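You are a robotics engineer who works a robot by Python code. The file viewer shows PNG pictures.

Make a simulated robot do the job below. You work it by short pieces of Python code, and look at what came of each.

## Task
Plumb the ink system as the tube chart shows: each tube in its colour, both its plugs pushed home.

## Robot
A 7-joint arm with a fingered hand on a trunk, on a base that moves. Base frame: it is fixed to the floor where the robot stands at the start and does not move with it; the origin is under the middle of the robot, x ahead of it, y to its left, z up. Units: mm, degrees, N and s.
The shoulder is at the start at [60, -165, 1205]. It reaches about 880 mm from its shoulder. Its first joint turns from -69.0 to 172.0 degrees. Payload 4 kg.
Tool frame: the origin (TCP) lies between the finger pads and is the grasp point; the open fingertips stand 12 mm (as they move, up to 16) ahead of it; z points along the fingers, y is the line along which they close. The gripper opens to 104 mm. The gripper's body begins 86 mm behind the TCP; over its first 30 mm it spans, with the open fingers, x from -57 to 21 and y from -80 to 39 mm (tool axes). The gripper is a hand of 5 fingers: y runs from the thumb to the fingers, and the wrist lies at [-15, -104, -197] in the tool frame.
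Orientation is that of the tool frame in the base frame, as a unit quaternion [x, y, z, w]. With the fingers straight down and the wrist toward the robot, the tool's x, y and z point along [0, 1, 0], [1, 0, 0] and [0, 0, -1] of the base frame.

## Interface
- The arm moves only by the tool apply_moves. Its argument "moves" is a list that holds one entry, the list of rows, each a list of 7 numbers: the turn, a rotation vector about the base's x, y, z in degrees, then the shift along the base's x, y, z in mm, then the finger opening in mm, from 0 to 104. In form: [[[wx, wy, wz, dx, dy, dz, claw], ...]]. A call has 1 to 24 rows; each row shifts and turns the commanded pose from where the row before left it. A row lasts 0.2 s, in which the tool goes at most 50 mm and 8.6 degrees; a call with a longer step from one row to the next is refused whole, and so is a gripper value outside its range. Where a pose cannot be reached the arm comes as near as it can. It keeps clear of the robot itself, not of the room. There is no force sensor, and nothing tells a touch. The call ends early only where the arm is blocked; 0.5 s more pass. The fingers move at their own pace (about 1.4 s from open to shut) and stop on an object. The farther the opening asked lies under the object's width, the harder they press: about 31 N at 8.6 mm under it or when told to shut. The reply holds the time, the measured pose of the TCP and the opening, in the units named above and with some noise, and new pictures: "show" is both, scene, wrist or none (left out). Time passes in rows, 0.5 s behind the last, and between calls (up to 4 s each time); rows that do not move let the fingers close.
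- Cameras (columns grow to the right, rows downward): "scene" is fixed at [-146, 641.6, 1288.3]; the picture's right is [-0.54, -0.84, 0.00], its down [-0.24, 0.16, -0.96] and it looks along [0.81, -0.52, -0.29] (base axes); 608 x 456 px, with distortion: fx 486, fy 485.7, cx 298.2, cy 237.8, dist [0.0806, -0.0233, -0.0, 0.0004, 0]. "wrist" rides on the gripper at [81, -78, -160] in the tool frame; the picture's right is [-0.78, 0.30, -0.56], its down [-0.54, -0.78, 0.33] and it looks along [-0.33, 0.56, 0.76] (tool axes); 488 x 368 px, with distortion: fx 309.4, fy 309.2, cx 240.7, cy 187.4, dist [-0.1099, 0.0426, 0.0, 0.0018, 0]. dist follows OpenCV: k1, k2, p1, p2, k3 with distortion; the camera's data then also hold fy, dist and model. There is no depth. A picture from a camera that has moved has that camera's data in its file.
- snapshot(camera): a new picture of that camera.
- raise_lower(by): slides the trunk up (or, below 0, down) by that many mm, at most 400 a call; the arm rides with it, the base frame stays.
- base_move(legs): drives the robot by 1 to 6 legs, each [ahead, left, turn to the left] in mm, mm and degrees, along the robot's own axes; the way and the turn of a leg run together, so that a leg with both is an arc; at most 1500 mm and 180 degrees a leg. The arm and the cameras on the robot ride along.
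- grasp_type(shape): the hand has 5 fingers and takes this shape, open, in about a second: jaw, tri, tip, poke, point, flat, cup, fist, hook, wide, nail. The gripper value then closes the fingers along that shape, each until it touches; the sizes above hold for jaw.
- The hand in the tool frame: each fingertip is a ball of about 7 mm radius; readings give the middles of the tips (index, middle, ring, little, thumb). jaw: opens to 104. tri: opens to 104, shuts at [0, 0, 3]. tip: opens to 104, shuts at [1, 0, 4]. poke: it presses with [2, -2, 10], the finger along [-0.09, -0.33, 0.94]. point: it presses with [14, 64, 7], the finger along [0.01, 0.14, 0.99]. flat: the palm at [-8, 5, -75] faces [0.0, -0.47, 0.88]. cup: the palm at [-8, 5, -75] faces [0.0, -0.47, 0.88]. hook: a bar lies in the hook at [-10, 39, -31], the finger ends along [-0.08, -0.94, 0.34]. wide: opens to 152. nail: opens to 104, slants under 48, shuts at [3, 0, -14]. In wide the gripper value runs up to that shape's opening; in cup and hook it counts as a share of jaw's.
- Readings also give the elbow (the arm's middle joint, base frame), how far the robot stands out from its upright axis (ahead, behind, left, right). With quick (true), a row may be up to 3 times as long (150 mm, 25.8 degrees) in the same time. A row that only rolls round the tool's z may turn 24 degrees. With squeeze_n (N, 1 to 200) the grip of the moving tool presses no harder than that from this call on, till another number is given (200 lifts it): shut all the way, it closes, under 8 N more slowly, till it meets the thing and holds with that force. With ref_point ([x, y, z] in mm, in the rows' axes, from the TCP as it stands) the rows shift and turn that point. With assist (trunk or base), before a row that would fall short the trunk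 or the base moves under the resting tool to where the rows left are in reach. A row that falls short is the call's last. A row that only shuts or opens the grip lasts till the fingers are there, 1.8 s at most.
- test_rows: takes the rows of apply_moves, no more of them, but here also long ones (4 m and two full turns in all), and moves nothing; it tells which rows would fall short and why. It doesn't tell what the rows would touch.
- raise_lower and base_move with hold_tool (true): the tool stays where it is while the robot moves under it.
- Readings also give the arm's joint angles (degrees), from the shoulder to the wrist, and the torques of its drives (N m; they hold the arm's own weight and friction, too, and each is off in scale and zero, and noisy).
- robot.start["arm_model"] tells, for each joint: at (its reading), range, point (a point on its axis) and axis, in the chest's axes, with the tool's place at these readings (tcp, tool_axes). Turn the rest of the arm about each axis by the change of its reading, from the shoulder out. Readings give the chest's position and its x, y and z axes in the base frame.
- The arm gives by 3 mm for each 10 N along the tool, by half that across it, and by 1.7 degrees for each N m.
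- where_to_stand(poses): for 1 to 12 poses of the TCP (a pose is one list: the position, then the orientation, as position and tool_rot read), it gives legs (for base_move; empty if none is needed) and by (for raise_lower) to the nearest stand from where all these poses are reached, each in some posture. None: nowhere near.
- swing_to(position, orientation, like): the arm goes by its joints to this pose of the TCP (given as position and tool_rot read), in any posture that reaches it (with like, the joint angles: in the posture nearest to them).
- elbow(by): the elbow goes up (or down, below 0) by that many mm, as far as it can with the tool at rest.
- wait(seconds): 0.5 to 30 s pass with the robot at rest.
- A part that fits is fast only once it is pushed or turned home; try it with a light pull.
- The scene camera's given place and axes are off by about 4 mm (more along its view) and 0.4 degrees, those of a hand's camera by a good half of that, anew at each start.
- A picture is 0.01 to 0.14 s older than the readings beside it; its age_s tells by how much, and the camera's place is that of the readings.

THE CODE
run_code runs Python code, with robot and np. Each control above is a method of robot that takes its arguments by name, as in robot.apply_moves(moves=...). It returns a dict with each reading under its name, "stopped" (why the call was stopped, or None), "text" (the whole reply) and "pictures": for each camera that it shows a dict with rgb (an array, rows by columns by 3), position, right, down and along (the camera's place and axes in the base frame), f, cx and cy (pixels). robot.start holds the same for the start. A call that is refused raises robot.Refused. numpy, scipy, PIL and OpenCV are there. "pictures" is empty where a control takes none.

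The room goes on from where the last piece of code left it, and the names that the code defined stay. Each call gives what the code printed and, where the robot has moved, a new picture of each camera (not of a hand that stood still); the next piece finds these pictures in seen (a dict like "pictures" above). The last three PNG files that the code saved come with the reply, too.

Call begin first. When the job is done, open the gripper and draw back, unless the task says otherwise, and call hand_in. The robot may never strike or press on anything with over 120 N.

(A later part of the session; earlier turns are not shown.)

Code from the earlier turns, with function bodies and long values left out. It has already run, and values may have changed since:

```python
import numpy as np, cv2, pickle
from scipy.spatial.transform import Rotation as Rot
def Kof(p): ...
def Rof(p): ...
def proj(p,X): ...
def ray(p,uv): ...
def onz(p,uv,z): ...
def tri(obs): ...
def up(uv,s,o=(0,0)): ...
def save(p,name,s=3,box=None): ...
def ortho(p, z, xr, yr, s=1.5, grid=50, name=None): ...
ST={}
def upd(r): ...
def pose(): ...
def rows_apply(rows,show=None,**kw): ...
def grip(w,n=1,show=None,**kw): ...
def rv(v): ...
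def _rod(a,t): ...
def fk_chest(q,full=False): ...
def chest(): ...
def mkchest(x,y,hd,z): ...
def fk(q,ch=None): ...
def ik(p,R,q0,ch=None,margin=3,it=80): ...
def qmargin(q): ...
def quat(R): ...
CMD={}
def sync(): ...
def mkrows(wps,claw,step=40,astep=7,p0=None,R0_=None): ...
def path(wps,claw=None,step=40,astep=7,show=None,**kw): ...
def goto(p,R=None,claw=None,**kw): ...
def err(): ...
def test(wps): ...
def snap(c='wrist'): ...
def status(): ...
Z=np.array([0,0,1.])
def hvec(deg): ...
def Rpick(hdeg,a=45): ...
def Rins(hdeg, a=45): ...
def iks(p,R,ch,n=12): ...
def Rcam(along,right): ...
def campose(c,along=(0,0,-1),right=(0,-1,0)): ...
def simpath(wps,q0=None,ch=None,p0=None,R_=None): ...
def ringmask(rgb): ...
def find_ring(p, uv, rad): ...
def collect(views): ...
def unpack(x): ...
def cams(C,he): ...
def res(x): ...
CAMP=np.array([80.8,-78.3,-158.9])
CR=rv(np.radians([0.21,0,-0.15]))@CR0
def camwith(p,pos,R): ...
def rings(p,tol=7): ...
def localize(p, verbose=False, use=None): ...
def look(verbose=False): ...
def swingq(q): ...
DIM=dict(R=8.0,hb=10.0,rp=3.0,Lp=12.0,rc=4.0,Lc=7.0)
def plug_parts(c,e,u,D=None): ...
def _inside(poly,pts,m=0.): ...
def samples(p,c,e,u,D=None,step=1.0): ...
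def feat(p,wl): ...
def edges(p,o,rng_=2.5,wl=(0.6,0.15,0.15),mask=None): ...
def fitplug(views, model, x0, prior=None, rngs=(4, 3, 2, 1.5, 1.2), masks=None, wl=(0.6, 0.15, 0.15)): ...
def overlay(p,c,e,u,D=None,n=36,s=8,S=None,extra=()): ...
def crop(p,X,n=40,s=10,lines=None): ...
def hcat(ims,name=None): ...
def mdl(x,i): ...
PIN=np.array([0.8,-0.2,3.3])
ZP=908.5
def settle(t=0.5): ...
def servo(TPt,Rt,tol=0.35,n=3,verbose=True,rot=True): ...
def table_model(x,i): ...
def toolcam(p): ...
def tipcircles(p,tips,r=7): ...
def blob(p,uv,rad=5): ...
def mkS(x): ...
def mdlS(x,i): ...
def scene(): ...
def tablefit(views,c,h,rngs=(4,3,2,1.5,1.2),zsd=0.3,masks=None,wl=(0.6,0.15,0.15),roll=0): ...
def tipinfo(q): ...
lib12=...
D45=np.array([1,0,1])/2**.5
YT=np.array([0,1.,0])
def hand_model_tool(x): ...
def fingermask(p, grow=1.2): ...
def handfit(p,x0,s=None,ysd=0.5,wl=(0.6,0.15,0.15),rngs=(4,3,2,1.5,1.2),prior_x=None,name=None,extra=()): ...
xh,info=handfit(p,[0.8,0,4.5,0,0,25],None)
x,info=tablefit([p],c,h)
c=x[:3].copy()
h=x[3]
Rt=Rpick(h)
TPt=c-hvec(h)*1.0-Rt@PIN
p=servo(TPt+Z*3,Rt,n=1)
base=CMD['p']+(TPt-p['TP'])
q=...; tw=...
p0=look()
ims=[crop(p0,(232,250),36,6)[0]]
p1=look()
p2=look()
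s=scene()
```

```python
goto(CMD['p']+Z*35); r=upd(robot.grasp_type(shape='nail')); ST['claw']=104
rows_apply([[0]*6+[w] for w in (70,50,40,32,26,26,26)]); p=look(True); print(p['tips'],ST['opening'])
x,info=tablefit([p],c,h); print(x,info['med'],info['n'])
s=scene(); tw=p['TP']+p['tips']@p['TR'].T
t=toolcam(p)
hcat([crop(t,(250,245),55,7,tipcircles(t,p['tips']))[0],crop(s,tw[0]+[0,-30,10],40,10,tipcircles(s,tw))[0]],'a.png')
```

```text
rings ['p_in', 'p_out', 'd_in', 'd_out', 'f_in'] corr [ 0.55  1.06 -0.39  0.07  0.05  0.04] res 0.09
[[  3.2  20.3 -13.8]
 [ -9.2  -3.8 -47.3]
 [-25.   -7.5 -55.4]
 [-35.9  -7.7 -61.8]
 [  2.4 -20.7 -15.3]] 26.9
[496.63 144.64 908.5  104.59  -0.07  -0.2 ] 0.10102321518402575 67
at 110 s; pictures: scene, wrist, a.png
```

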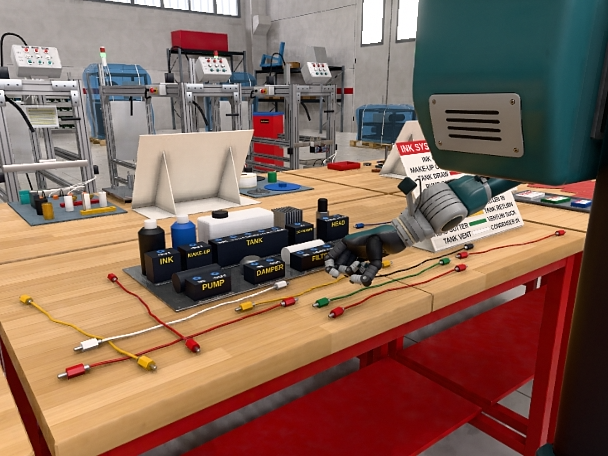

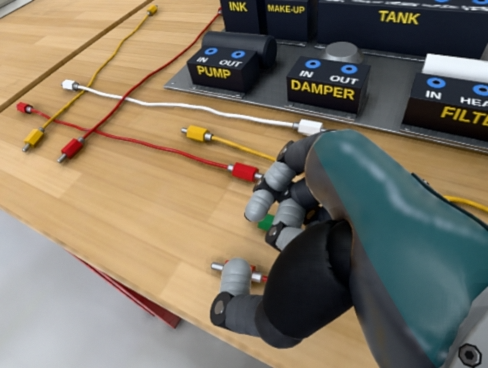

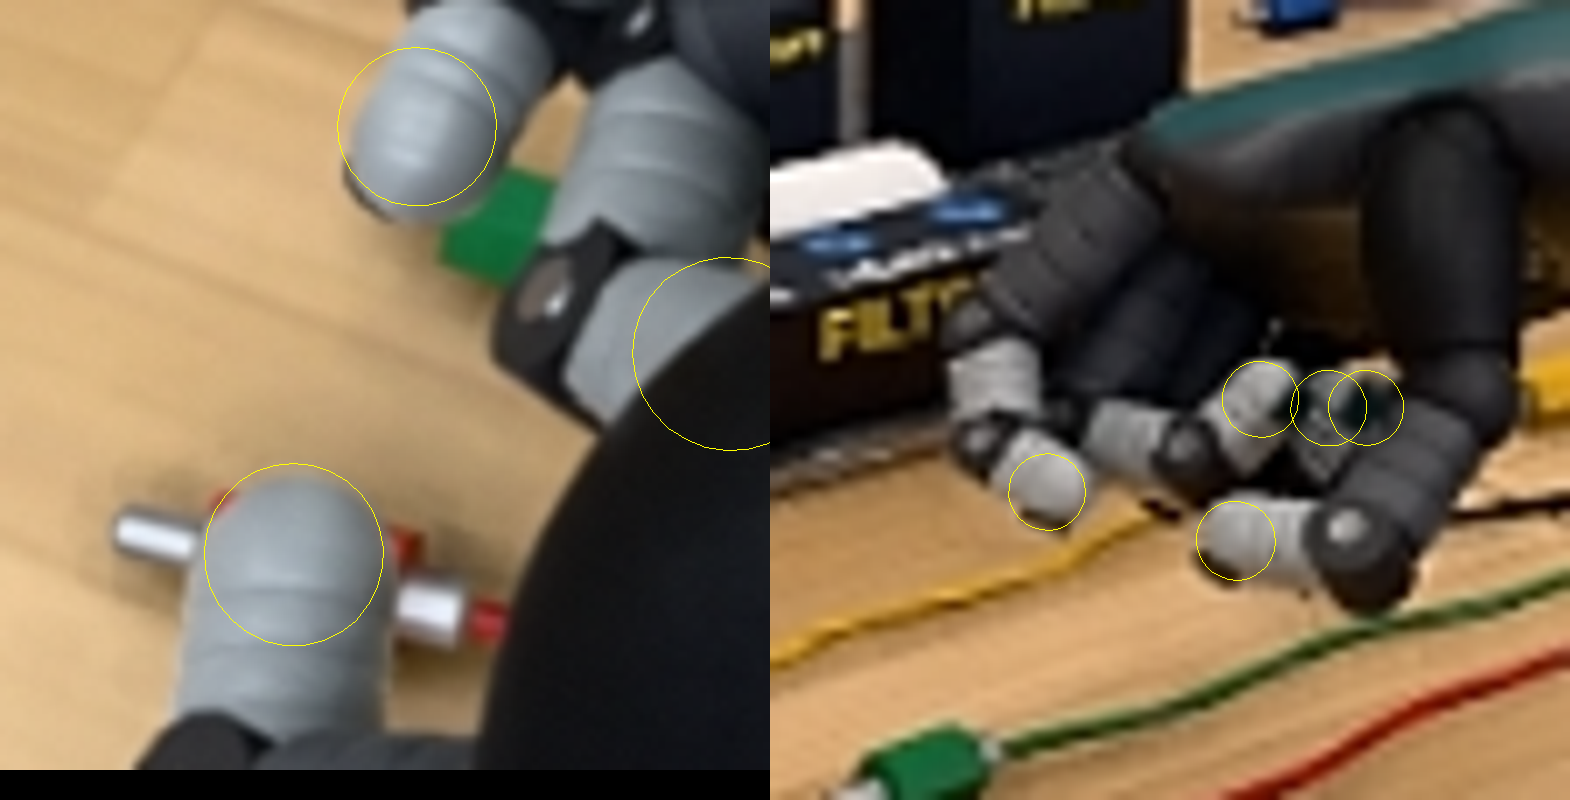

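```python
PINN=np.array([2.8,-0.2,-14.6])
c=x[:3].copy();c[2]=ZP;h=x[3];a=35;Rt=Rpick(h,a); TPt=c-hvec(h)*0.5-Rt@PINN
goto(TPt+Z*14+(CMD['p']-p['TP']),Rt,step=20)
p=look(True); x,info=tablefit([p],c,h); print(x,info['med'],info['n'])
c=x[:3].copy();c[2]=ZP;h=x[3];Rt=Rpick(h,a); TPt=c-hvec(h)*0.5-Rt@PINN
p=servo(TPt+Z*7,Rt,n=2); base=CMD['p']+(TPt-p['TP'])
for dz in (4,2,1,0,-1):
    goto(base+Z*dz); q=look(); tw=q['TP']+q['tips']@q['TR'].T
    print(dz,'TP-TPt',q['TP']-TPt,'tip z',tw[:,2],'torq',ST['joint torques'])
s=scene()
hcat([crop(q,(250,255),45,8)[0],crop(s,c,30,12,tipcircles(s,tw))[0]],'a.png')
```

```text
rings ['d_in', 'd_out', 'f_in'] corr [ 0.8   0.43  0.13  0.01 -0.01  0.07] res 0.03
[496.21 143.94 908.52 104.99   2.08   2.27] 0.11903621594580302 113
  servo 0 rings 3 e [-1.38 -0.16 -8.66] w [-0.51  0.1   0.48]
  servo 1 rings 3 e [0.5  0.86 0.61] w [ 0.31  0.03 -0.19]
  servo 2 rings 3 e [-0.37 -1.21  0.61] w [ 0.   -0.36  0.16]
4 TP-TPt [-0.93 -0.58  4.27] tip z [912.27 932.7  930.29 929.28 913.19] torq [8.69, 4.53, 5.11, 4.71, -0.47, 0.39, -0.04]
2 TP-TPt [-1.06 -1.35  3.35] tip z [911.32 931.78 929.37 928.36 912.3 ] torq [8.48, 4.26, 4.86, 5.1, -0.45, 0.23, -0.01]
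1 TP-TPt [-0.69 -0.92  1.86] tip z [909.87 930.32 927.92 926.92 910.79] torq [8.66, 3.71, 4.68, 4.63, -0.3, 0.32, -0.08]
0 TP-TPt [-0.57 -1.09  1.48] tip z [909.49 929.93 927.54 926.54 910.4 ] torq [8.06, 4.75, 4.43, 4.14, -0.38, 0.23, -0.05]
-1 TP-TPt [-1.05 -1.18  1.06] tip z [909.12 929.61 927.26 926.3  909.96] torq [7.45, 4.17, 3.08, 3.89, -0.13, -0.06, -0.05]
at 115 s; pictures: scene, wrist, a.png
```

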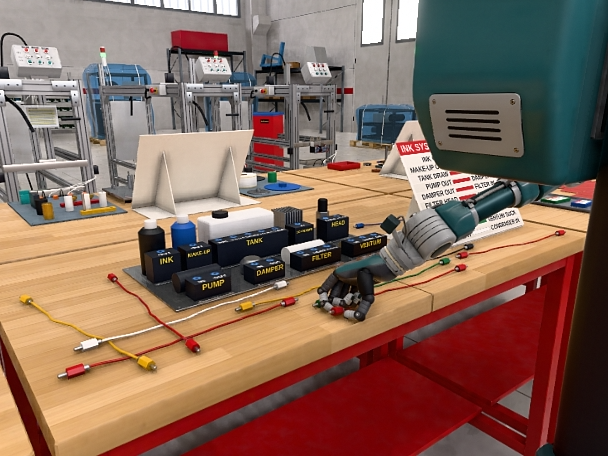

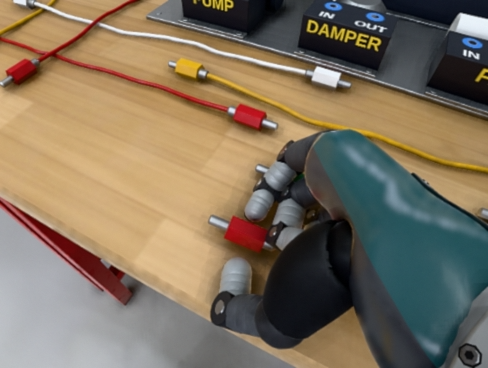

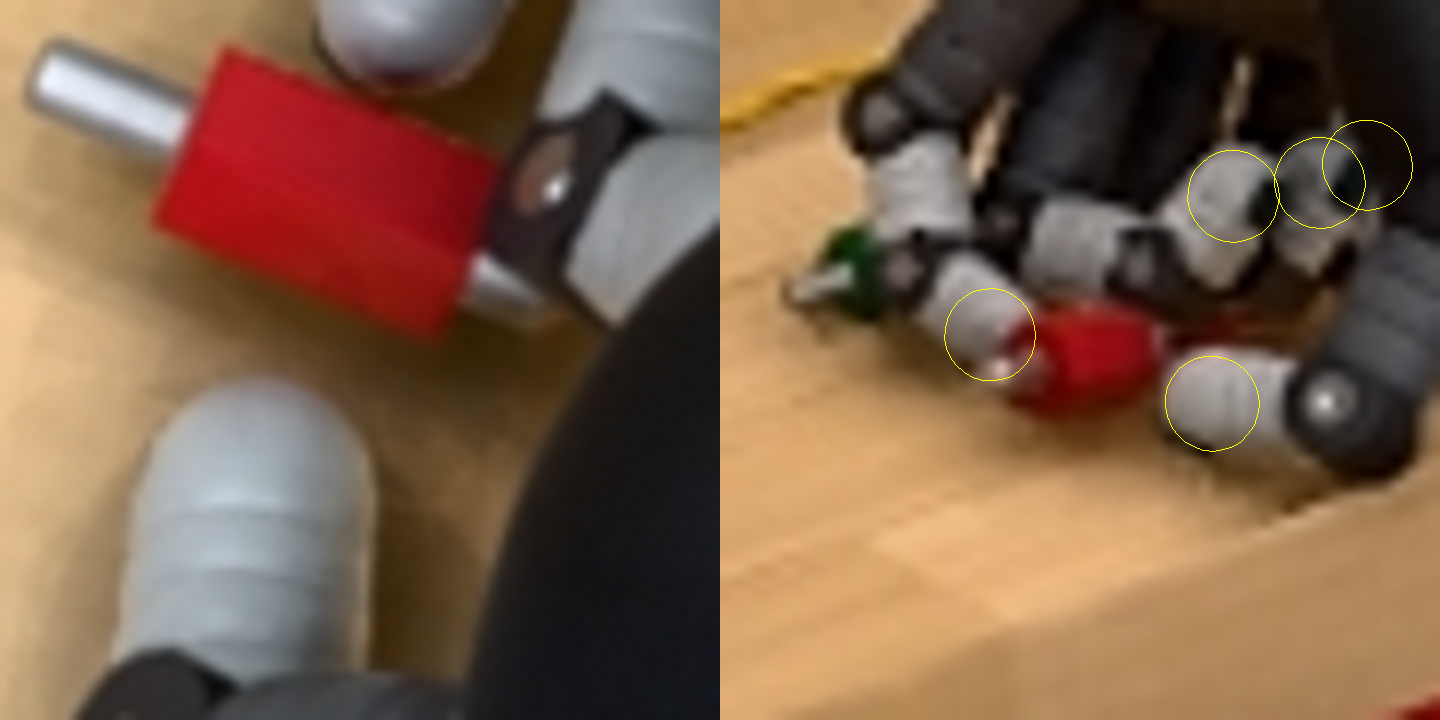

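```python
goto(CMD['p']+Z*16,step=6); p=look(True)
x,info=tablefit([p],c,h); print(x,info['med'],info['n'])
c=x[:3].copy();c[2]=ZP;h=x[3];a=15;Rt=Rpick(h,a); TPt=c-Rt@PINN
off=CMD['p']-p['TP']
print(test([(TPt+Z*14+off,Rt)]))
goto(TPt+Z*14+off,Rt,step=20)
p=look(True); x,info=tablefit([p],c,h); print(x,info['med'],info['n'])
c=x[:3].copy();c[2]=ZP;h=x[3];Rt=Rpick(h,a); TPt=c-Rt@PINN
p=servo(TPt+Z*7,Rt,n=1); base=CMD['p']+(TPt-p['TP'])
for dz in (2,0,-1):
    goto(base+Z*dz); q=look(); tw=q['TP']+q['tips']@q['TR'].T
    print(dz,'TP-TPt',q['TP']-TPt,'tip z',tw[:,2],'torq',ST['joint torques'])
ims=[crop(q,(245,240),40,5)[0]]
r=rows_apply([[0]*6+[w] for w in (20,14,8,0,0,0,0)],squeeze_n=10); p1=look(); print(tipinfo(p1),'e',TPt-p1['TP']); ims.append(crop(p1,(245,240),40,5)[0])
goto(CMD['p']+Z*16,step=4); p2=look(); print(tipinfo(p2)); ims.append(crop(p2,(245,240),40,5)[0])
s=scene(); ims.append(crop(s,c+Z*10,20,12,tipcircles(s,p2['TP']+p2['tips'][[0,4]]@p2['TR'].T))[0])
hcat(ims,'a.png')
```

```text
rings ['d_in', 'd_out', 'f_in'] corr [ 0.62  0.6  -0.49  0.11  0.09  0.03] res 0.06
[496.13 144.68 908.53 106.16   4.08   1.24] 0.11522097071457307 142
every row is in reach
fingertips at the last pose, as now bent (base frame): [[516.0, 150.0, 922.0], [498.0, 123.0, 950.0], [500.0, 106.0, 954.0], [503.0, 94.0, 957.0], [477.0, 137.0, 922.0]]
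rings ['t_ret', 'd_in', 'd_out', 'f_in', 'f_head'] corr [ 1.3   0.21 -0.45  0.06 -0.04 -0.04] res 0.09
[496.05 144.38 908.53 101.64  -4.08   0.02] 0.12784574165511864 148
  servo 0 rings 4 e [ 0.77  0.61 -7.22] w [-0.1   0.26 -4.54]
  servo 1 rings 5 e [-1.96 -0.01  1.01] w [ 0.13 -0.18  0.02]
2 TP-TPt [-0.05  0.4   2.06] tip z [909.83 939.07 942.83 945.46 911.2 ] torq [9.62, 2.91, 4.82, 4.5, -0.69, 0.13, -0.05]
0 TP-TPt [-0.81  0.13  0.36] tip z [908.1  937.37 941.13 943.77 909.52] torq [9.5, 2.17, 4.71, 4.9, -0.75, -0.05, 0.01]
-1 TP-TPt [-0.97 -0.24 -0.4 ] tip z [907.35 936.59 940.34 942.97 908.75] torq [9.2, 2.5, 4.59, 4.29, -0.55, 0.02, -0.05]
open 12.2 idx [  3.6  12.9 -15.1] thb [  3.1 -12.  -16.6] dist 25.0 e [ 0.44  0.65 -0.09]
open 10.1 idx [  4.1  11.7 -14.4] thb [  3.2 -12.4 -15.4] dist 24.1
at 123 s; pictures: scene, wrist, a.png
```

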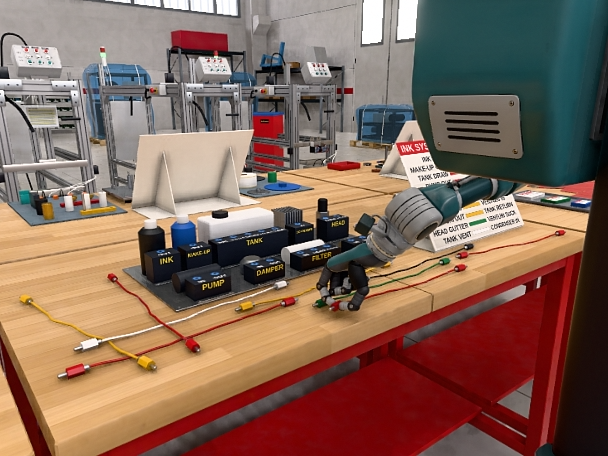

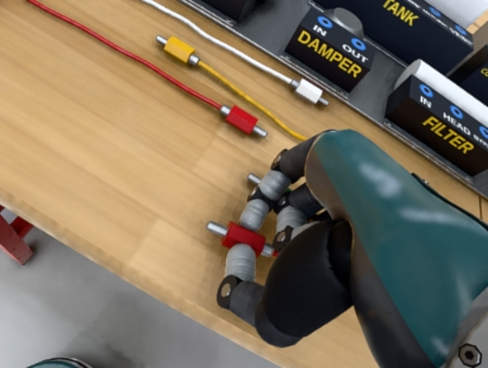

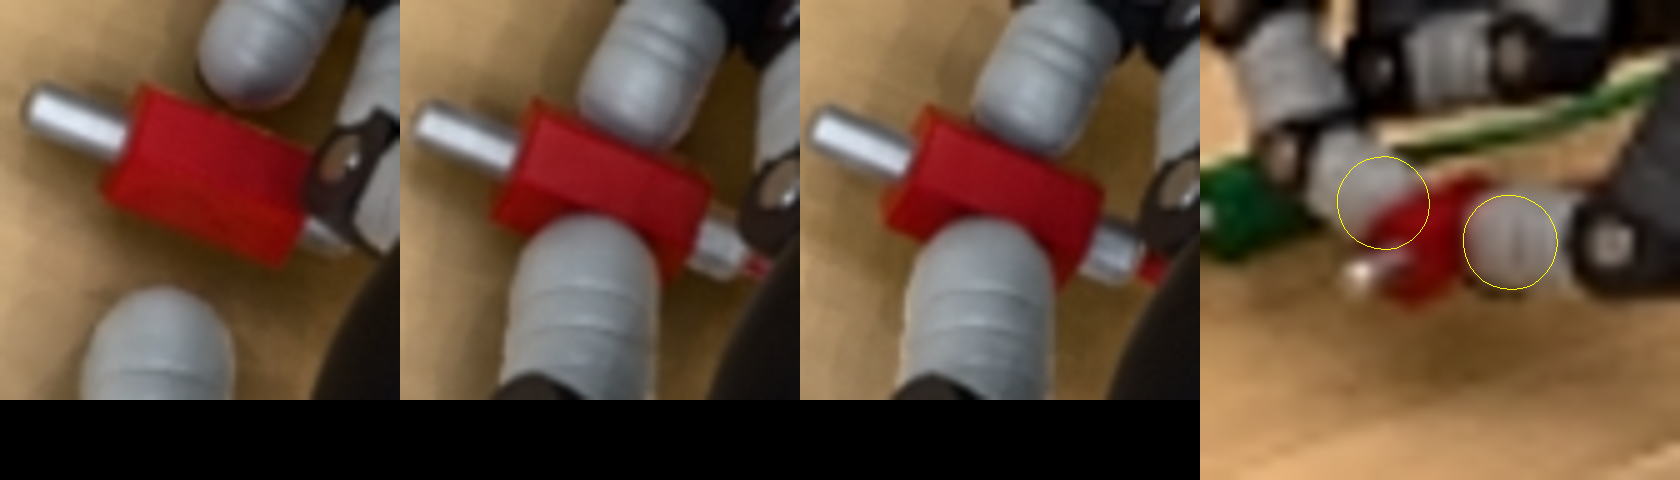

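```python
print(p2['tips'])
goto(CMD['p']-Z*15,step=4); grip(26,3); goto(CMD['p']+Z*50)
r=upd(robot.grasp_type(shape='tip')); ST['claw']=104
rows_apply([[0]*6+[w] for w in (70,50,40,32,28,28)])
a=45;Rt=Rpick(h,a); TPt=c-Rt@PIN; goto(TPt+Z*16+off,Rt,step=20)
lib13=r'''
def align_pick(c,h,a=45,back=1.0,pin=None,hover=6,Rf=None,wl=(0.6,0.15,0.15),name=None):
    pin=PIN if pin is None else pin; Rf=Rf or Rpick
    views=[]
    for it in range(2):
        p=look(); 
        m=fingermask(p) if pin is PIN else None
        x,info=tablefit([p],c,h,masks=None if m is None else [m],wl=wl); print(' plug',x,'n',info['n'],'med %.2f'%info['med'],'rings',p['nr'])
        c=x[:3].copy();c[2]=ZP;h=x[3];Rt=Rf(h,a);TPt=c-hvec(h)*back-Rt@pin
        views.append(overlay(p,*table_model(x,0),n=36,s=6,S=info['S'][0]))
        w=rv(Rot.from_matrix(Rt@p['TR'].T).as_rotvec())
        base=CMD['p']+(TPt-p['TP'])
        if it==0: goto(base+Z*hover,w@CMD['R'],step=10)
    return c,h,TPt,base,views
'''
open('lib13.py','w').write(lib13); exec(lib13)
c,h,TPt,base,ims=align_pick(c,h)
goto(base-Z*2.0,step=4); p0=look(); print('e',TPt-p0['TP'],ST['joint torques'],(p0['TP']+p0['tips']@p0['TR'].T)[[0,4],2])
r=rows_apply([[0]*6+[w] for w in (22,16,10,4,0,0,0)],squeeze_n=14); p1=look(); print(tipinfo(p1),'e',TPt-p1['TP'],(p1['TP']+p1['tips']@p1['TR'].T)[[0,4],2]); ims=ims[1:]+[crop(p1,(232,250),36,6)[0]]
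goto(CMD['p']+Z*18,step=4); p2=look(); print(tipinfo(p2)); ims.append(crop(p2,(232,250),36,6)[0])
s=scene(); ims.append(crop(s,c+Z*10,18,12,tipcircles(s,p2['TP']+p2['tips'][[0,4]]@p2['TR'].T))[0])
hcat(ims,'a.png')
```

```text
[[  4.1  11.7 -14.4]
 [ -8.4  -2.9 -57.6]
 [-25.3  -4.4 -66.4]
 [-37.1  -6.  -70.9]
 [  3.2 -12.4 -15.4]]
 plug [493.97 146.33 908.5  104.68   3.45   2.72] n 99 med 0.09 rings 4
 plug [493.72 146.06 908.5  104.62   3.1    2.05] n 131 med 0.08 rings 4
e [-0.04  0.63 -1.44] [6.36, 4.84, 2.51, 3.05, -0.08, -0.03, -0.22] [908.81 910.85]
open 15.0 idx [ 1.4 10.1  3. ] thb [  1.4 -14.1   1.8] dist 24.2 e [ 0.35  0.06 -0.31] [909.46 910.26]
open 10.9 idx [1.9 6.1 1.7] thb [ 1.3 -7.9  1.5] dist 14.0
at 138 s; pictures: scene, wrist, a.png
```

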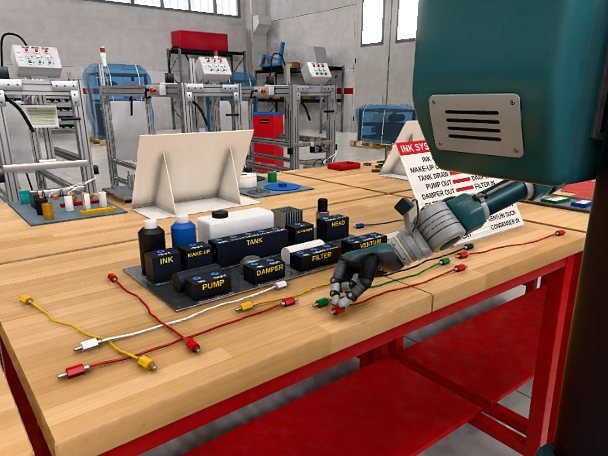

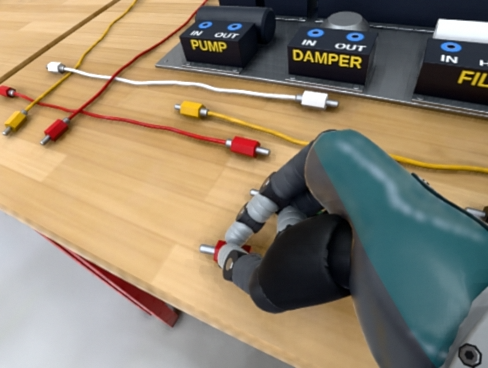

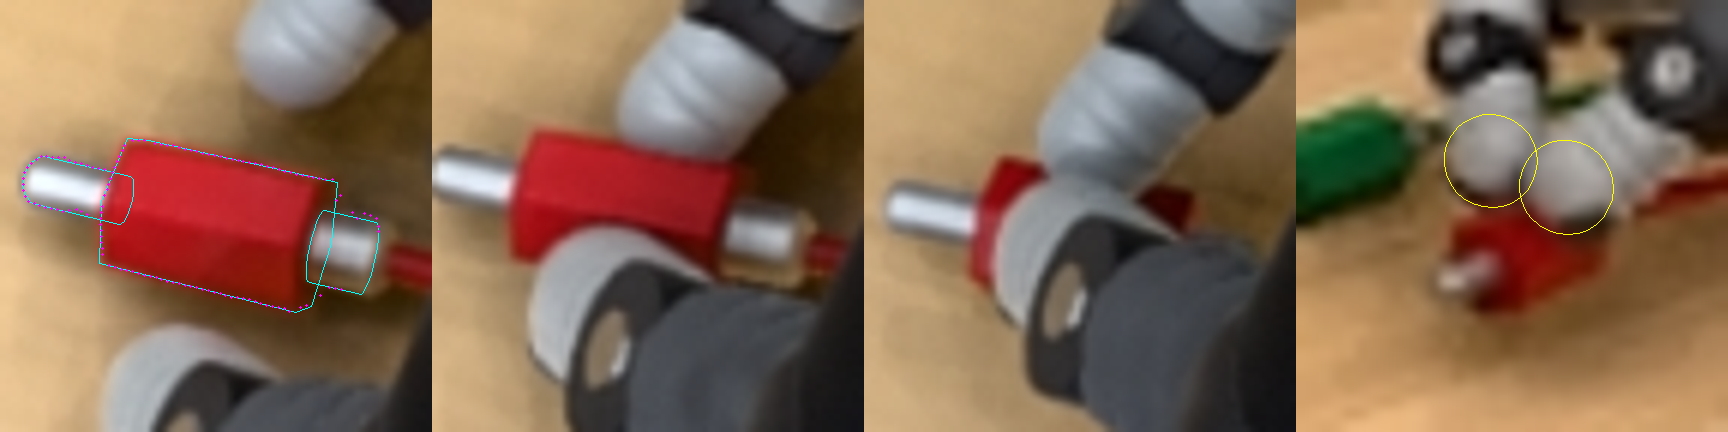

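```python
goto(CMD['p']-Z*7,step=4); grip(28,3); goto(CMD['p']+Z*45)
r=upd(robot.grasp_type(shape='nail')); ST['claw']=104
rows_apply([[0]*6+[w] for w in (70,50,40,32,27,27)])
a=35;Rt=Rpick(h,a); TPt=c-Rt@PINN; goto(TPt+Z*20+off,Rt,step=20)
p=look(True); x,info=tablefit([p],c,h,rngs=(7,5,4,3,2,1.5,1.2)); print(x,info['med'],info['n'])
overlay(p,*table_model(x,0),n=50,s=8,S=info['S'][0]).save('a.png')
```

```text
rings ['d_in', 'd_out', 'f_in'] corr [ 0.69  1.02 -0.03  0.02  0.01  0.1 ] res 0.05
[493.83 145.8  908.51 106.22  -0.1   18.19] 0.13714467601801716 41
at 147 s; pictures: scene, wrist, a.png
```

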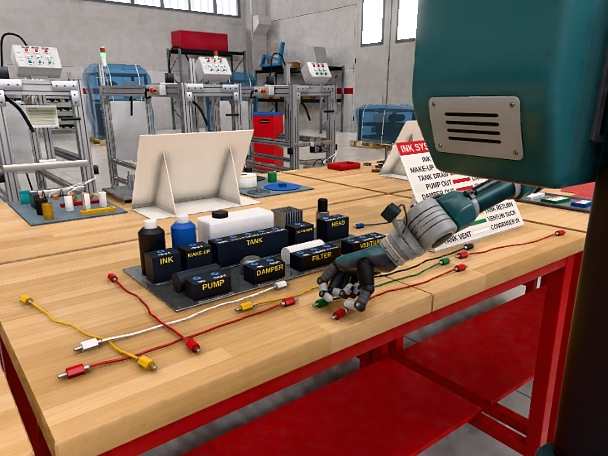

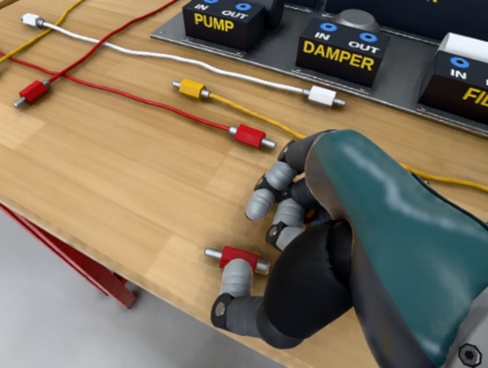

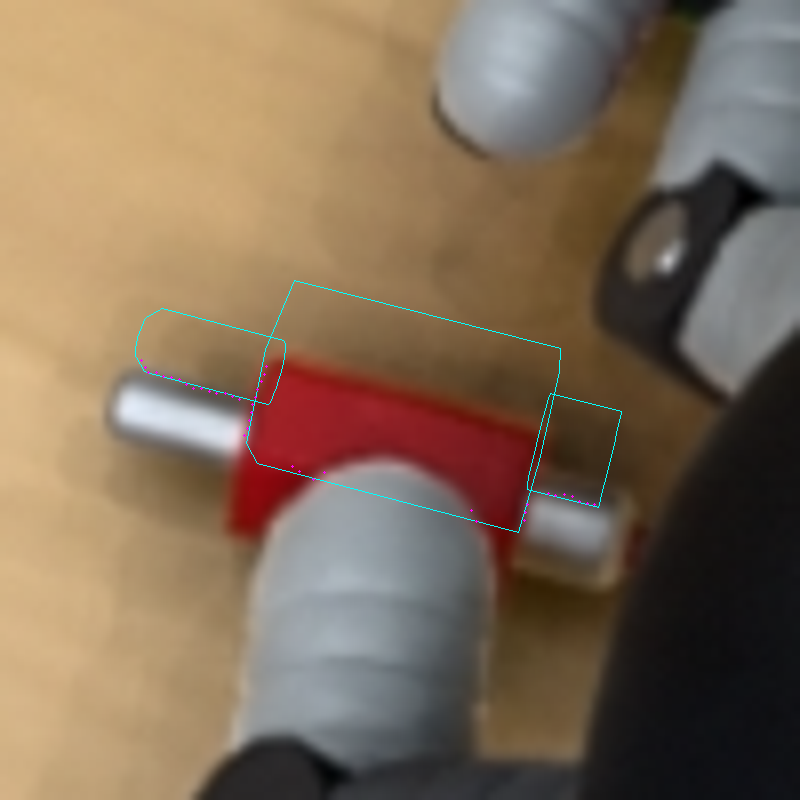

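```python
lib14=r'''
def colmap(rgb,col):
    a=rgb.astype('f4')+1;R,G,B=a[...,0],a[...,1],a[...,2];sg=lambda v:np.clip(v+.5,0,1)
    if col=='red': return sg((0.42-G/R)/0.15)*sg((R-45)/20)
    if col=='green': return sg((G-R-12)/20)*sg((G-B-8)/10)
    if col=='blue': return sg((B-R-45)/30)
    if col=='yellow': return sg((0.28-B/R)/0.12)*sg((G/R-0.52)/0.1)*sg((R-90)/30)
    if col=='white': return sg((B/R-0.82)/0.12)*sg((G-120)/40)
    if col=='black': return sg((70-a.max(2))/25)
    if col=='steel': return sg((B/R-0.85)/0.12)*sg((G-80)/40)
def handmask_auto(rgb):
    a=rgb.astype('f4')+1;m=((a[...,2]/a[...,0]>0.72)|(a.max(2)<45))
    return m
def nailmask(p,grow=1.3):
    t=camwith(p,CAMP,CR);m=np.zeros(p['rgb'].shape[:2],'u1');ti,tt=p['tips'][0],p['tips'][4]
    for a,d,r0,r1 in((ti+[0,-1,0],np.array([0,.85,-.52]),6.6,7.2),(tt,np.array([0,-.97,-.24]),6.9,7.8)):
        for s in np.arange(0,30,2.):
            X=a+d*s;uv=proj(t,X)[0];rr=(r0+(r1-r0)*min(1,s/10))*p['f']/((X-CAMP)@CR[2])+grow
            cv2.circle(m,(int(uv[0]*16),int(uv[1]*16)),int(rr*16),1,-1,shift=4)
    k=6 if p['tips'][1][2]<-53 else 0
    poly=np.array([(264+k,240),(268+k,228),(275+k,215),(275,195),(255,180),(280,140),(330,125),(420,170),(487,215),(487,367),(250,367),(205,320),(215,275),(255,285),(264,290),(268,268),(277,253),(266+k,247)])
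    cv2.fillPoly(m,[poly],1)
    return m
def coarse(p,c,h,col,rad=14,dh=25,mask=None):
    cm=colmap(p['rgb'],col);st=colmap(p['rgb'],'steel');ok=np.ones_like(cm) if mask is None else (mask==0).astype('f4')
    uv0=proj(p,c)[0];sc=p['f']/((c-p['position'])@p['along']);n=int(30*sc);r=int(rad*sc)+1
    P=n+r+2;pad=lambda a:np.pad(a,P)
    u0,v0=int(round(uv0[0])),int(round(uv0[1]))
    cut=lambda a:pad(a)[v0+P-n-r:v0+P+n+r+1,u0+P-n-r:u0+P+n+r+1]
    A=cut((cm-0.5)*ok);S=cut((st-0.5)*ok);best=(-1e9,)
    for hh in np.arange(h-dh,h+dh+1,4):
        e=hvec(hh);parts=plug_parts(c,e,np.cross(e,Z));ms=[]
        for x in parts:
            q=proj(p,x)-[u0-n,v0-n];m=np.zeros((2*n+1,2*n+1),'u1');cv2.fillConvexPoly(m,(cv2.convexHull(q.astype('f4'))*16).astype('i4'),1,shift=4);ms.append(m)
        b=ms[0];pn=((ms[1]|ms[2])&(1-b));ring=cv2.dilate(b,np.ones((7,7),'u1'))&(1-b)&(1-pn)
        sco=cv2.matchTemplate(A,(b*1.0-ring*1.0).astype('f4'),cv2.TM_CCORR)+cv2.matchTemplate(S,pn.astype('f4')*1.5,cv2.TM_CCORR)
        i,j=np.unravel_index(sco.argmax(),sco.shape)
        if sco[i,j]>best[0]: best=(sco[i,j],hh,uv0+[j-r,i-r],sco[i,j]/(0.5*(b.sum()+ring.sum()+1.5*pn.sum())))
    return onz(p,best[2],c[2]),best[1],best[3]
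WL={'red':(0.4,0.15,0.15),'green':(0.4,0.15,0.15),'blue':(0.4,0.15,0.15),'yellow':(0.15,0.15,0.15),'white':(0.4,0.15,0.15),'black':(0.7,0.15,0.15)}
def findplug(p,c,h,col,rad=14,dh=25,mask='nail'):
    m=nailmask(p) if mask=='nail' else None
    c=np.array([c[0],c[1],ZP]);c1,h1,sc=coarse(p,c,h,col,rad,dh,m)
    x,info=tablefit([p],c1,h1,rngs=(2.5,2,1.5,1.2),masks=None if m is None else [m],wl=WL[col])
    print(' plug',x,'coarse',c1[:2],h1,'score %.2f'%sc,'n',info['n'],'med %.2f'%info['med'],'rings',p['nr'])
    info['im']=overlay(p,*table_model(x,0),n=40,s=5,S=info['S'][0]);info['score']=sc
    return np.array([x[0],x[1],ZP]),x[3],info
def tablefit(views,c,h,rngs=(4,3,2,1.5,1.2),zsd=0.3,masks=None,wl=(0.6,0.15,0.15),roll=0):
    pr=lambda x: np.array([(x[2]-ZP)/zsd*3,x[4]/0.1,(x[5]-roll)/0.7])
    x,info=fitplug(views,table_model,[c[0],c[1],ZP,h,0,roll],pr,rngs,masks,wl)
    return x,info
def align_pick(c,h,col,a=35,back=4.0,side=0,hover=8):
    ims=[]
    for it in range(2):
        p=look(); c,h,info=findplug(p,c,h,col,14 if it==0 else 6,25 if it==0 else 8); ims.append(info['im'])
        Rt=Rpick(h,a);TPt=c-hvec(h)*back-Rt@(PINN-YT*side)
        w=rv(Rot.from_matrix(Rt@p['TR'].T).as_rotvec())
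        base=CMD['p']+(TPt-p['TP'])
        if it==0:
            if np.linalg.norm((TPt-p['TP'])[:2])>4: goto(base+Z*max(hover,(p['TP']-TPt)[2]),w@CMD['R'],step=15)
            goto(base+Z*hover,w@CMD['R'],step=10)
    return c,h,TPt,base,w@CMD['R'],ims
'''
open('lib14.py','w').write(lib14); exec(lib14)
m=nailmask(p); im=p['rgb'].copy(); im[m>0]=(im[m>0]*0.6+[0,100,0]).astype('u1'); save(im,'m.png',3,(170,120,400,350))
c,h,TPt,base,Rc,ims=align_pick(c,h,'red',side=2)
goto(base-Z*0.5,Rc,step=4); p0=look(); print('e',TPt-p0['TP'],ST['joint torques'],(p0['TP']+p0['tips']@p0['TR'].T)[[0,4],2])
ims.append(crop(p0,(245,240),40,5)[0]); s=scene(); ims.append(crop(s,c,20,10)[0])
hcat(ims,'a.png')
```

```text
plug [488.22 143.78 908.51 105.35   0.03   0.09] coarse [487.87 143.91] 103.61519297295459 score 0.40 n 71 med 0.18 rings 3
 plug [488.16 143.61 908.53 105.04   0.03   0.95] coarse [488.22 143.78] 105.35033797589676 score 0.73 n 131 med 0.07 rings 3
e [ 1.33  0.02 -0.71] [7.2, 4.02, 3.83, 3.19, -0.22, -0.09, -0.05] [908.45 908.62]
at 150 s; pictures: scene, wrist, m.png, a.png
```

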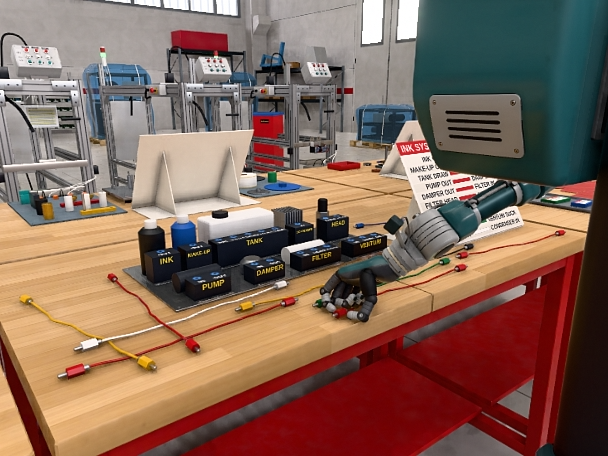

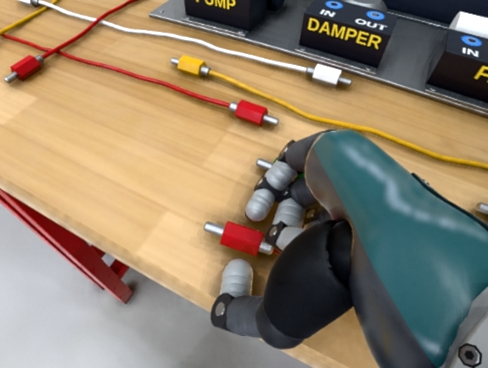

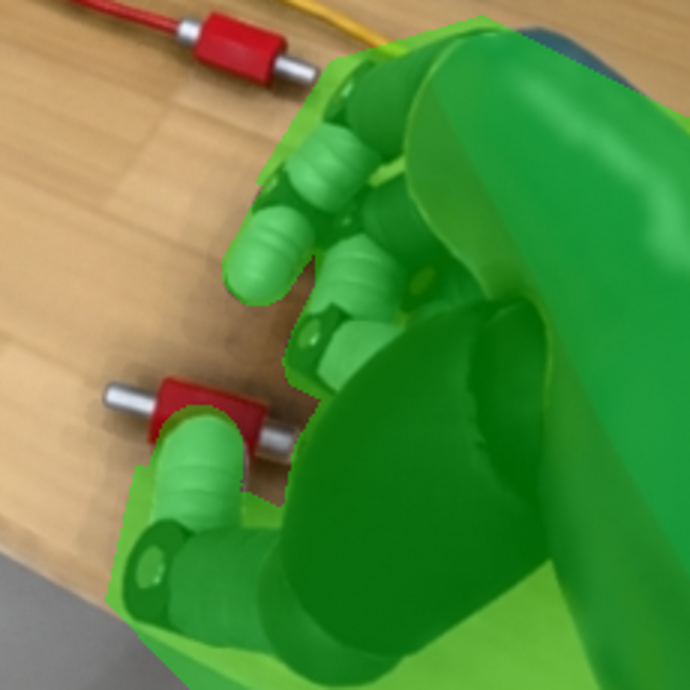

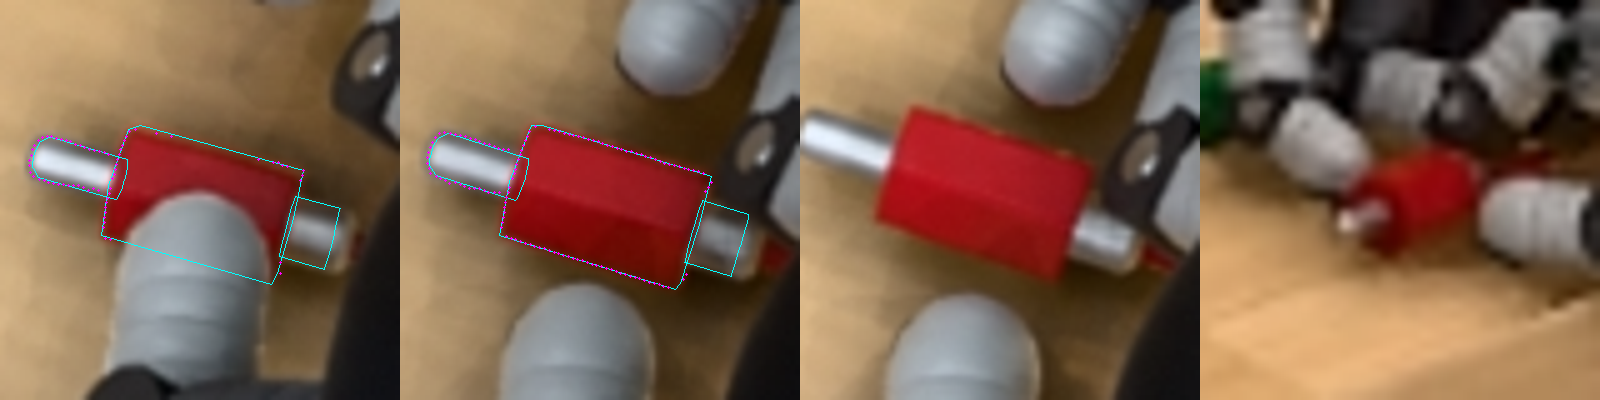

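```python
lib15=r'''
def hand_model_tool(x):
    # x: centre (tool), angle a from x toward z, yaw toward y, roll
    a=np.radians(x[3]);e=np.array([np.cos(a),0,np.sin(a)])*np.cos(np.radians(x[4]))+YT*np.sin(np.radians(x[4]))
    u=rv(e*np.radians(x[5]))@(YT-e*(e@YT))
    return np.array(x[:3]),e,u
def handfit(p,x0,col,s=None,ysd=0.4,asd=4,rngs=(3.5,2.5,2,1.5,1.2),name=None,extra=(),quiet=False,ymid=None):
    views=[p]+([s] if s is not None else [])
    mid=(p['tips'][0]+p['tips'][4])/2
    if ymid is not None: mid=np.array([mid[0],ymid,mid[2]])
    def model(x,i):
        c,e,u=hand_model_tool(x);return p['TP']+p['TR']@c,p['TR']@e,p['TR']@u,DIM
    def pr(x):
        c,e,u=hand_model_tool(x);t=(mid-c)@e;off=c+t*e-mid
        return np.array([off[1]/ysd*2,off[0]/2,off[2]/2,(x[3]-x0[3])/asd*2,(x[5]-x0[5])/15])
    masks=[nailmask(p)]
    if s is not None:
        m=np.zeros(s['rgb'].shape[:2],'u1')
        for tp,d in zip(p['tips'][[0,4]],([0,.85,-.52],[0,-.97,-.24])):
          for k in range(0,30,3):
            X=p['TP']+p['TR']@(tp+k*np.array(d));uv=proj(s,X)[0];cv2.circle(m,(int(uv[0]*16),int(uv[1]*16)),int((7*s['f']/np.linalg.norm(X-s['position'])+.3)*16),1,-1,shift=4)
        masks.append(m)
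    x,info=fitplug(views,model,x0,pr,rngs,masks,WL[col])
    c,e,u=hand_model_tool(x);tip=c+e*(DIM['hb']+DIM['Lp'])
    info['ims']=[overlay(p,*model(x,0),n=42,s=7,S=info['S'][0])]
    if s is not None: info['ims'].append(overlay(s,*model(x,1),n=21,s=14,S=info['S'][1]))
    info['tip']=tip;info['e']=e;info['c']=c
    t=(mid-c)@e;off=c+t*e-mid
    if not quiet: print('hand: c',c,'ang',x[3:],'tip',tip,'pinch at %.1f off'%t,off,'n',info['n'],'med %.2f'%info['med'],'cost %.0f'%info['cost'])
    if name: hcat(info['ims']+list(extra),name)
    return x,info
'''
open('lib15.py','w').write(lib15); exec(lib15)
r=rows_apply([[0]*6+[w] for w in (20,14,8,0,0,0,0)],squeeze_n=12); p1=look(); print(tipinfo(p1),'e',TPt-p1['TP'])
goto(CMD['p']+Z*24,step=5); p2=look(); print(tipinfo(p2)); s=scene()
a=35;x0=list(PINN+4*np.array([np.cos(np.radians(a)),0,np.sin(np.radians(a))]))+[a,0,0]
ims=[]
for roll in (0,30):
    x0[5]=roll; xh,info=handfit(p2,x0,'red'); ims+=info['ims']
hcat(ims+[crop(s,c+Z*24,21,14)[0]],'a.png')
```

```text
open 12.6 idx [  3.   12.7 -15. ] thb [  2.8 -12.9 -16.7] dist 25.7 e [-1.23  0.1  -1.22]
open 12.0 idx [  3.5  13.4 -14.7] thb [  2.8 -12.9 -16.7] dist 26.4
hand: c [  4.84  -2.6  -12.97] ang [15.62 -0.12  3.03] tip [26.22 -2.65 -6.99] pinch at -2.4 off [-0.59 -2.85  2.09] n 118 med 0.10 cost 23
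hand: c [  6.23  -4.03 -16.75] ang [24.94  2.71 12.9 ] tip [26.34 -2.98 -7.4 ] pinch at -2.1 off [ 1.14 -4.38 -1.96] n 80 med 0.13 cost 17
at 153 s; pictures: scene, wrist, a.png
```

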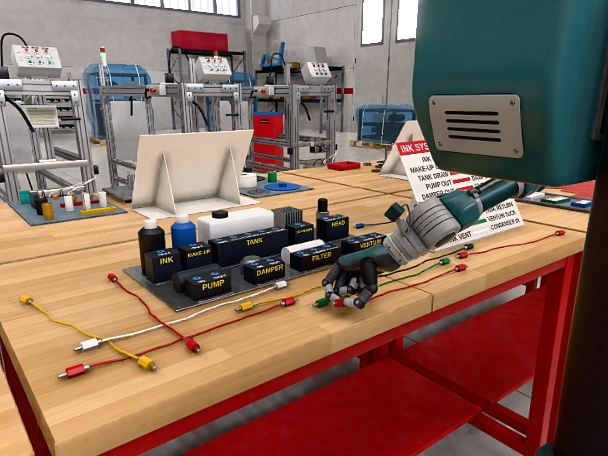

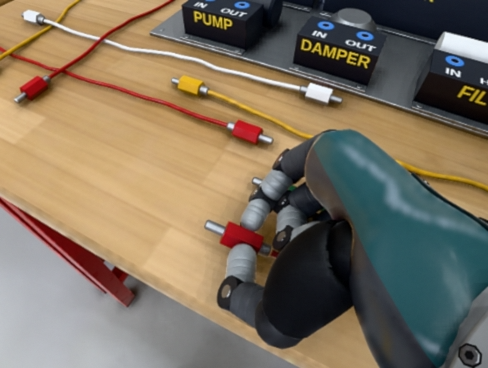

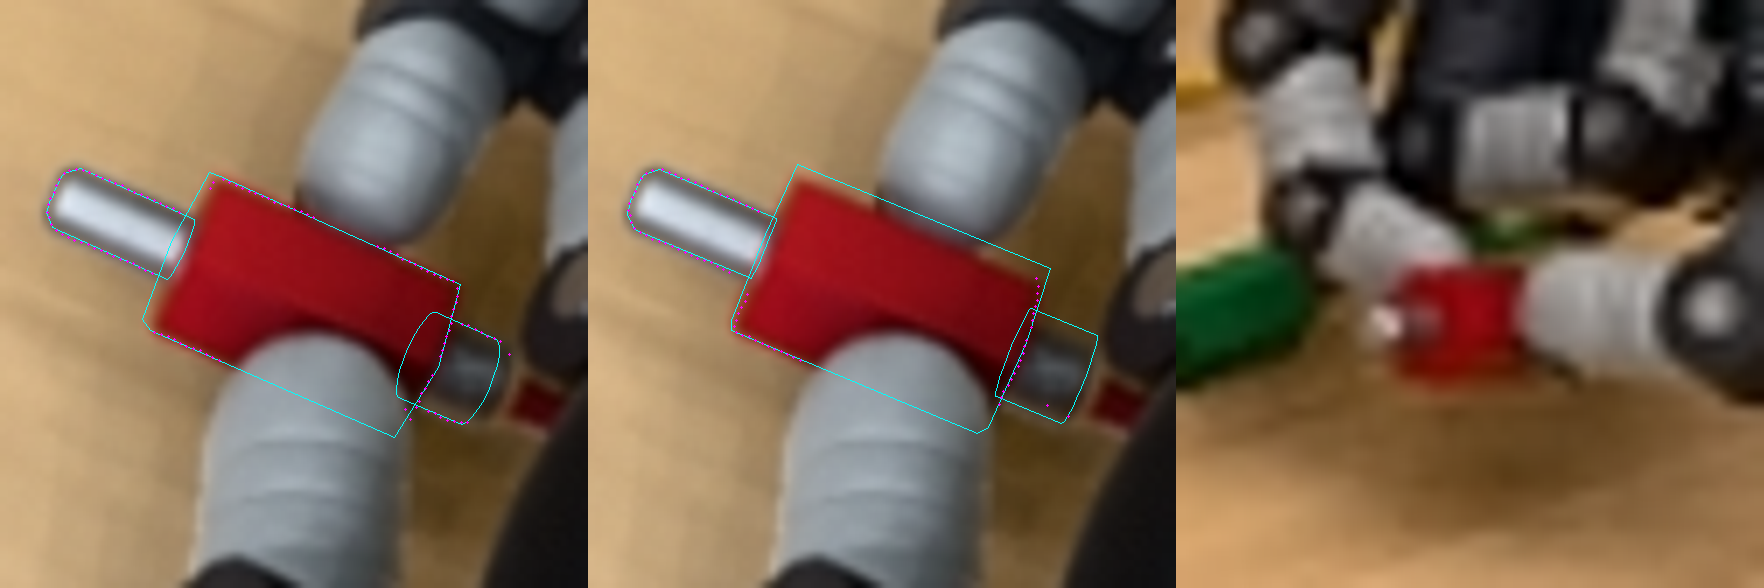

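```python
x0=[6,-1,-14,12,0,0]
xa,ia=handfit(p1,x0,'red',asd=15,ysd=1)
xb,ib=handfit(p2,x0,'red',asd=15,ysd=1)
goto(CMD['p']+Z*60-hvec(h)*20,step=15); p3=look(); print(tipinfo(p3)); s=scene()
xc,ic=handfit(p3,x0,'red',asd=15,ysd=1)
hcat(ia['ims']+ib['ims']+ic['ims'],'a.png')
crop(s,p3['TP']-hvec(h)*30,60,8)[0].save('b.png')
```

```text
hand: c [  5.01   0.92 -13.48] ang [ 27.05   5.99 -14.08] tip [24.68  3.24 -3.44] pinch at -3.0 off [-0.59  0.71  0.99] n 53 med 0.16 cost 16
hand: c [  4.81  -2.56 -12.89] ang [15.33 -0.28  2.98] tip [26.22 -2.66 -7.02] pinch at -2.4 off [-0.61 -2.8   2.19] n 115 med 0.12 cost 20
open 12.0 idx [  3.5  13.4 -14.7] thb [  2.8 -12.9 -16.7] dist 26.4
hand: c [  5.57  -3.51 -14.67] ang [ 18.84   1.96 -55.93] tip [26.57 -2.75 -7.5 ] pinch at -2.5 off [ 0.06 -3.85  0.23] n 131 med 0.16 cost 36
at 155 s; pictures: scene, wrist, a.png, b.png
```

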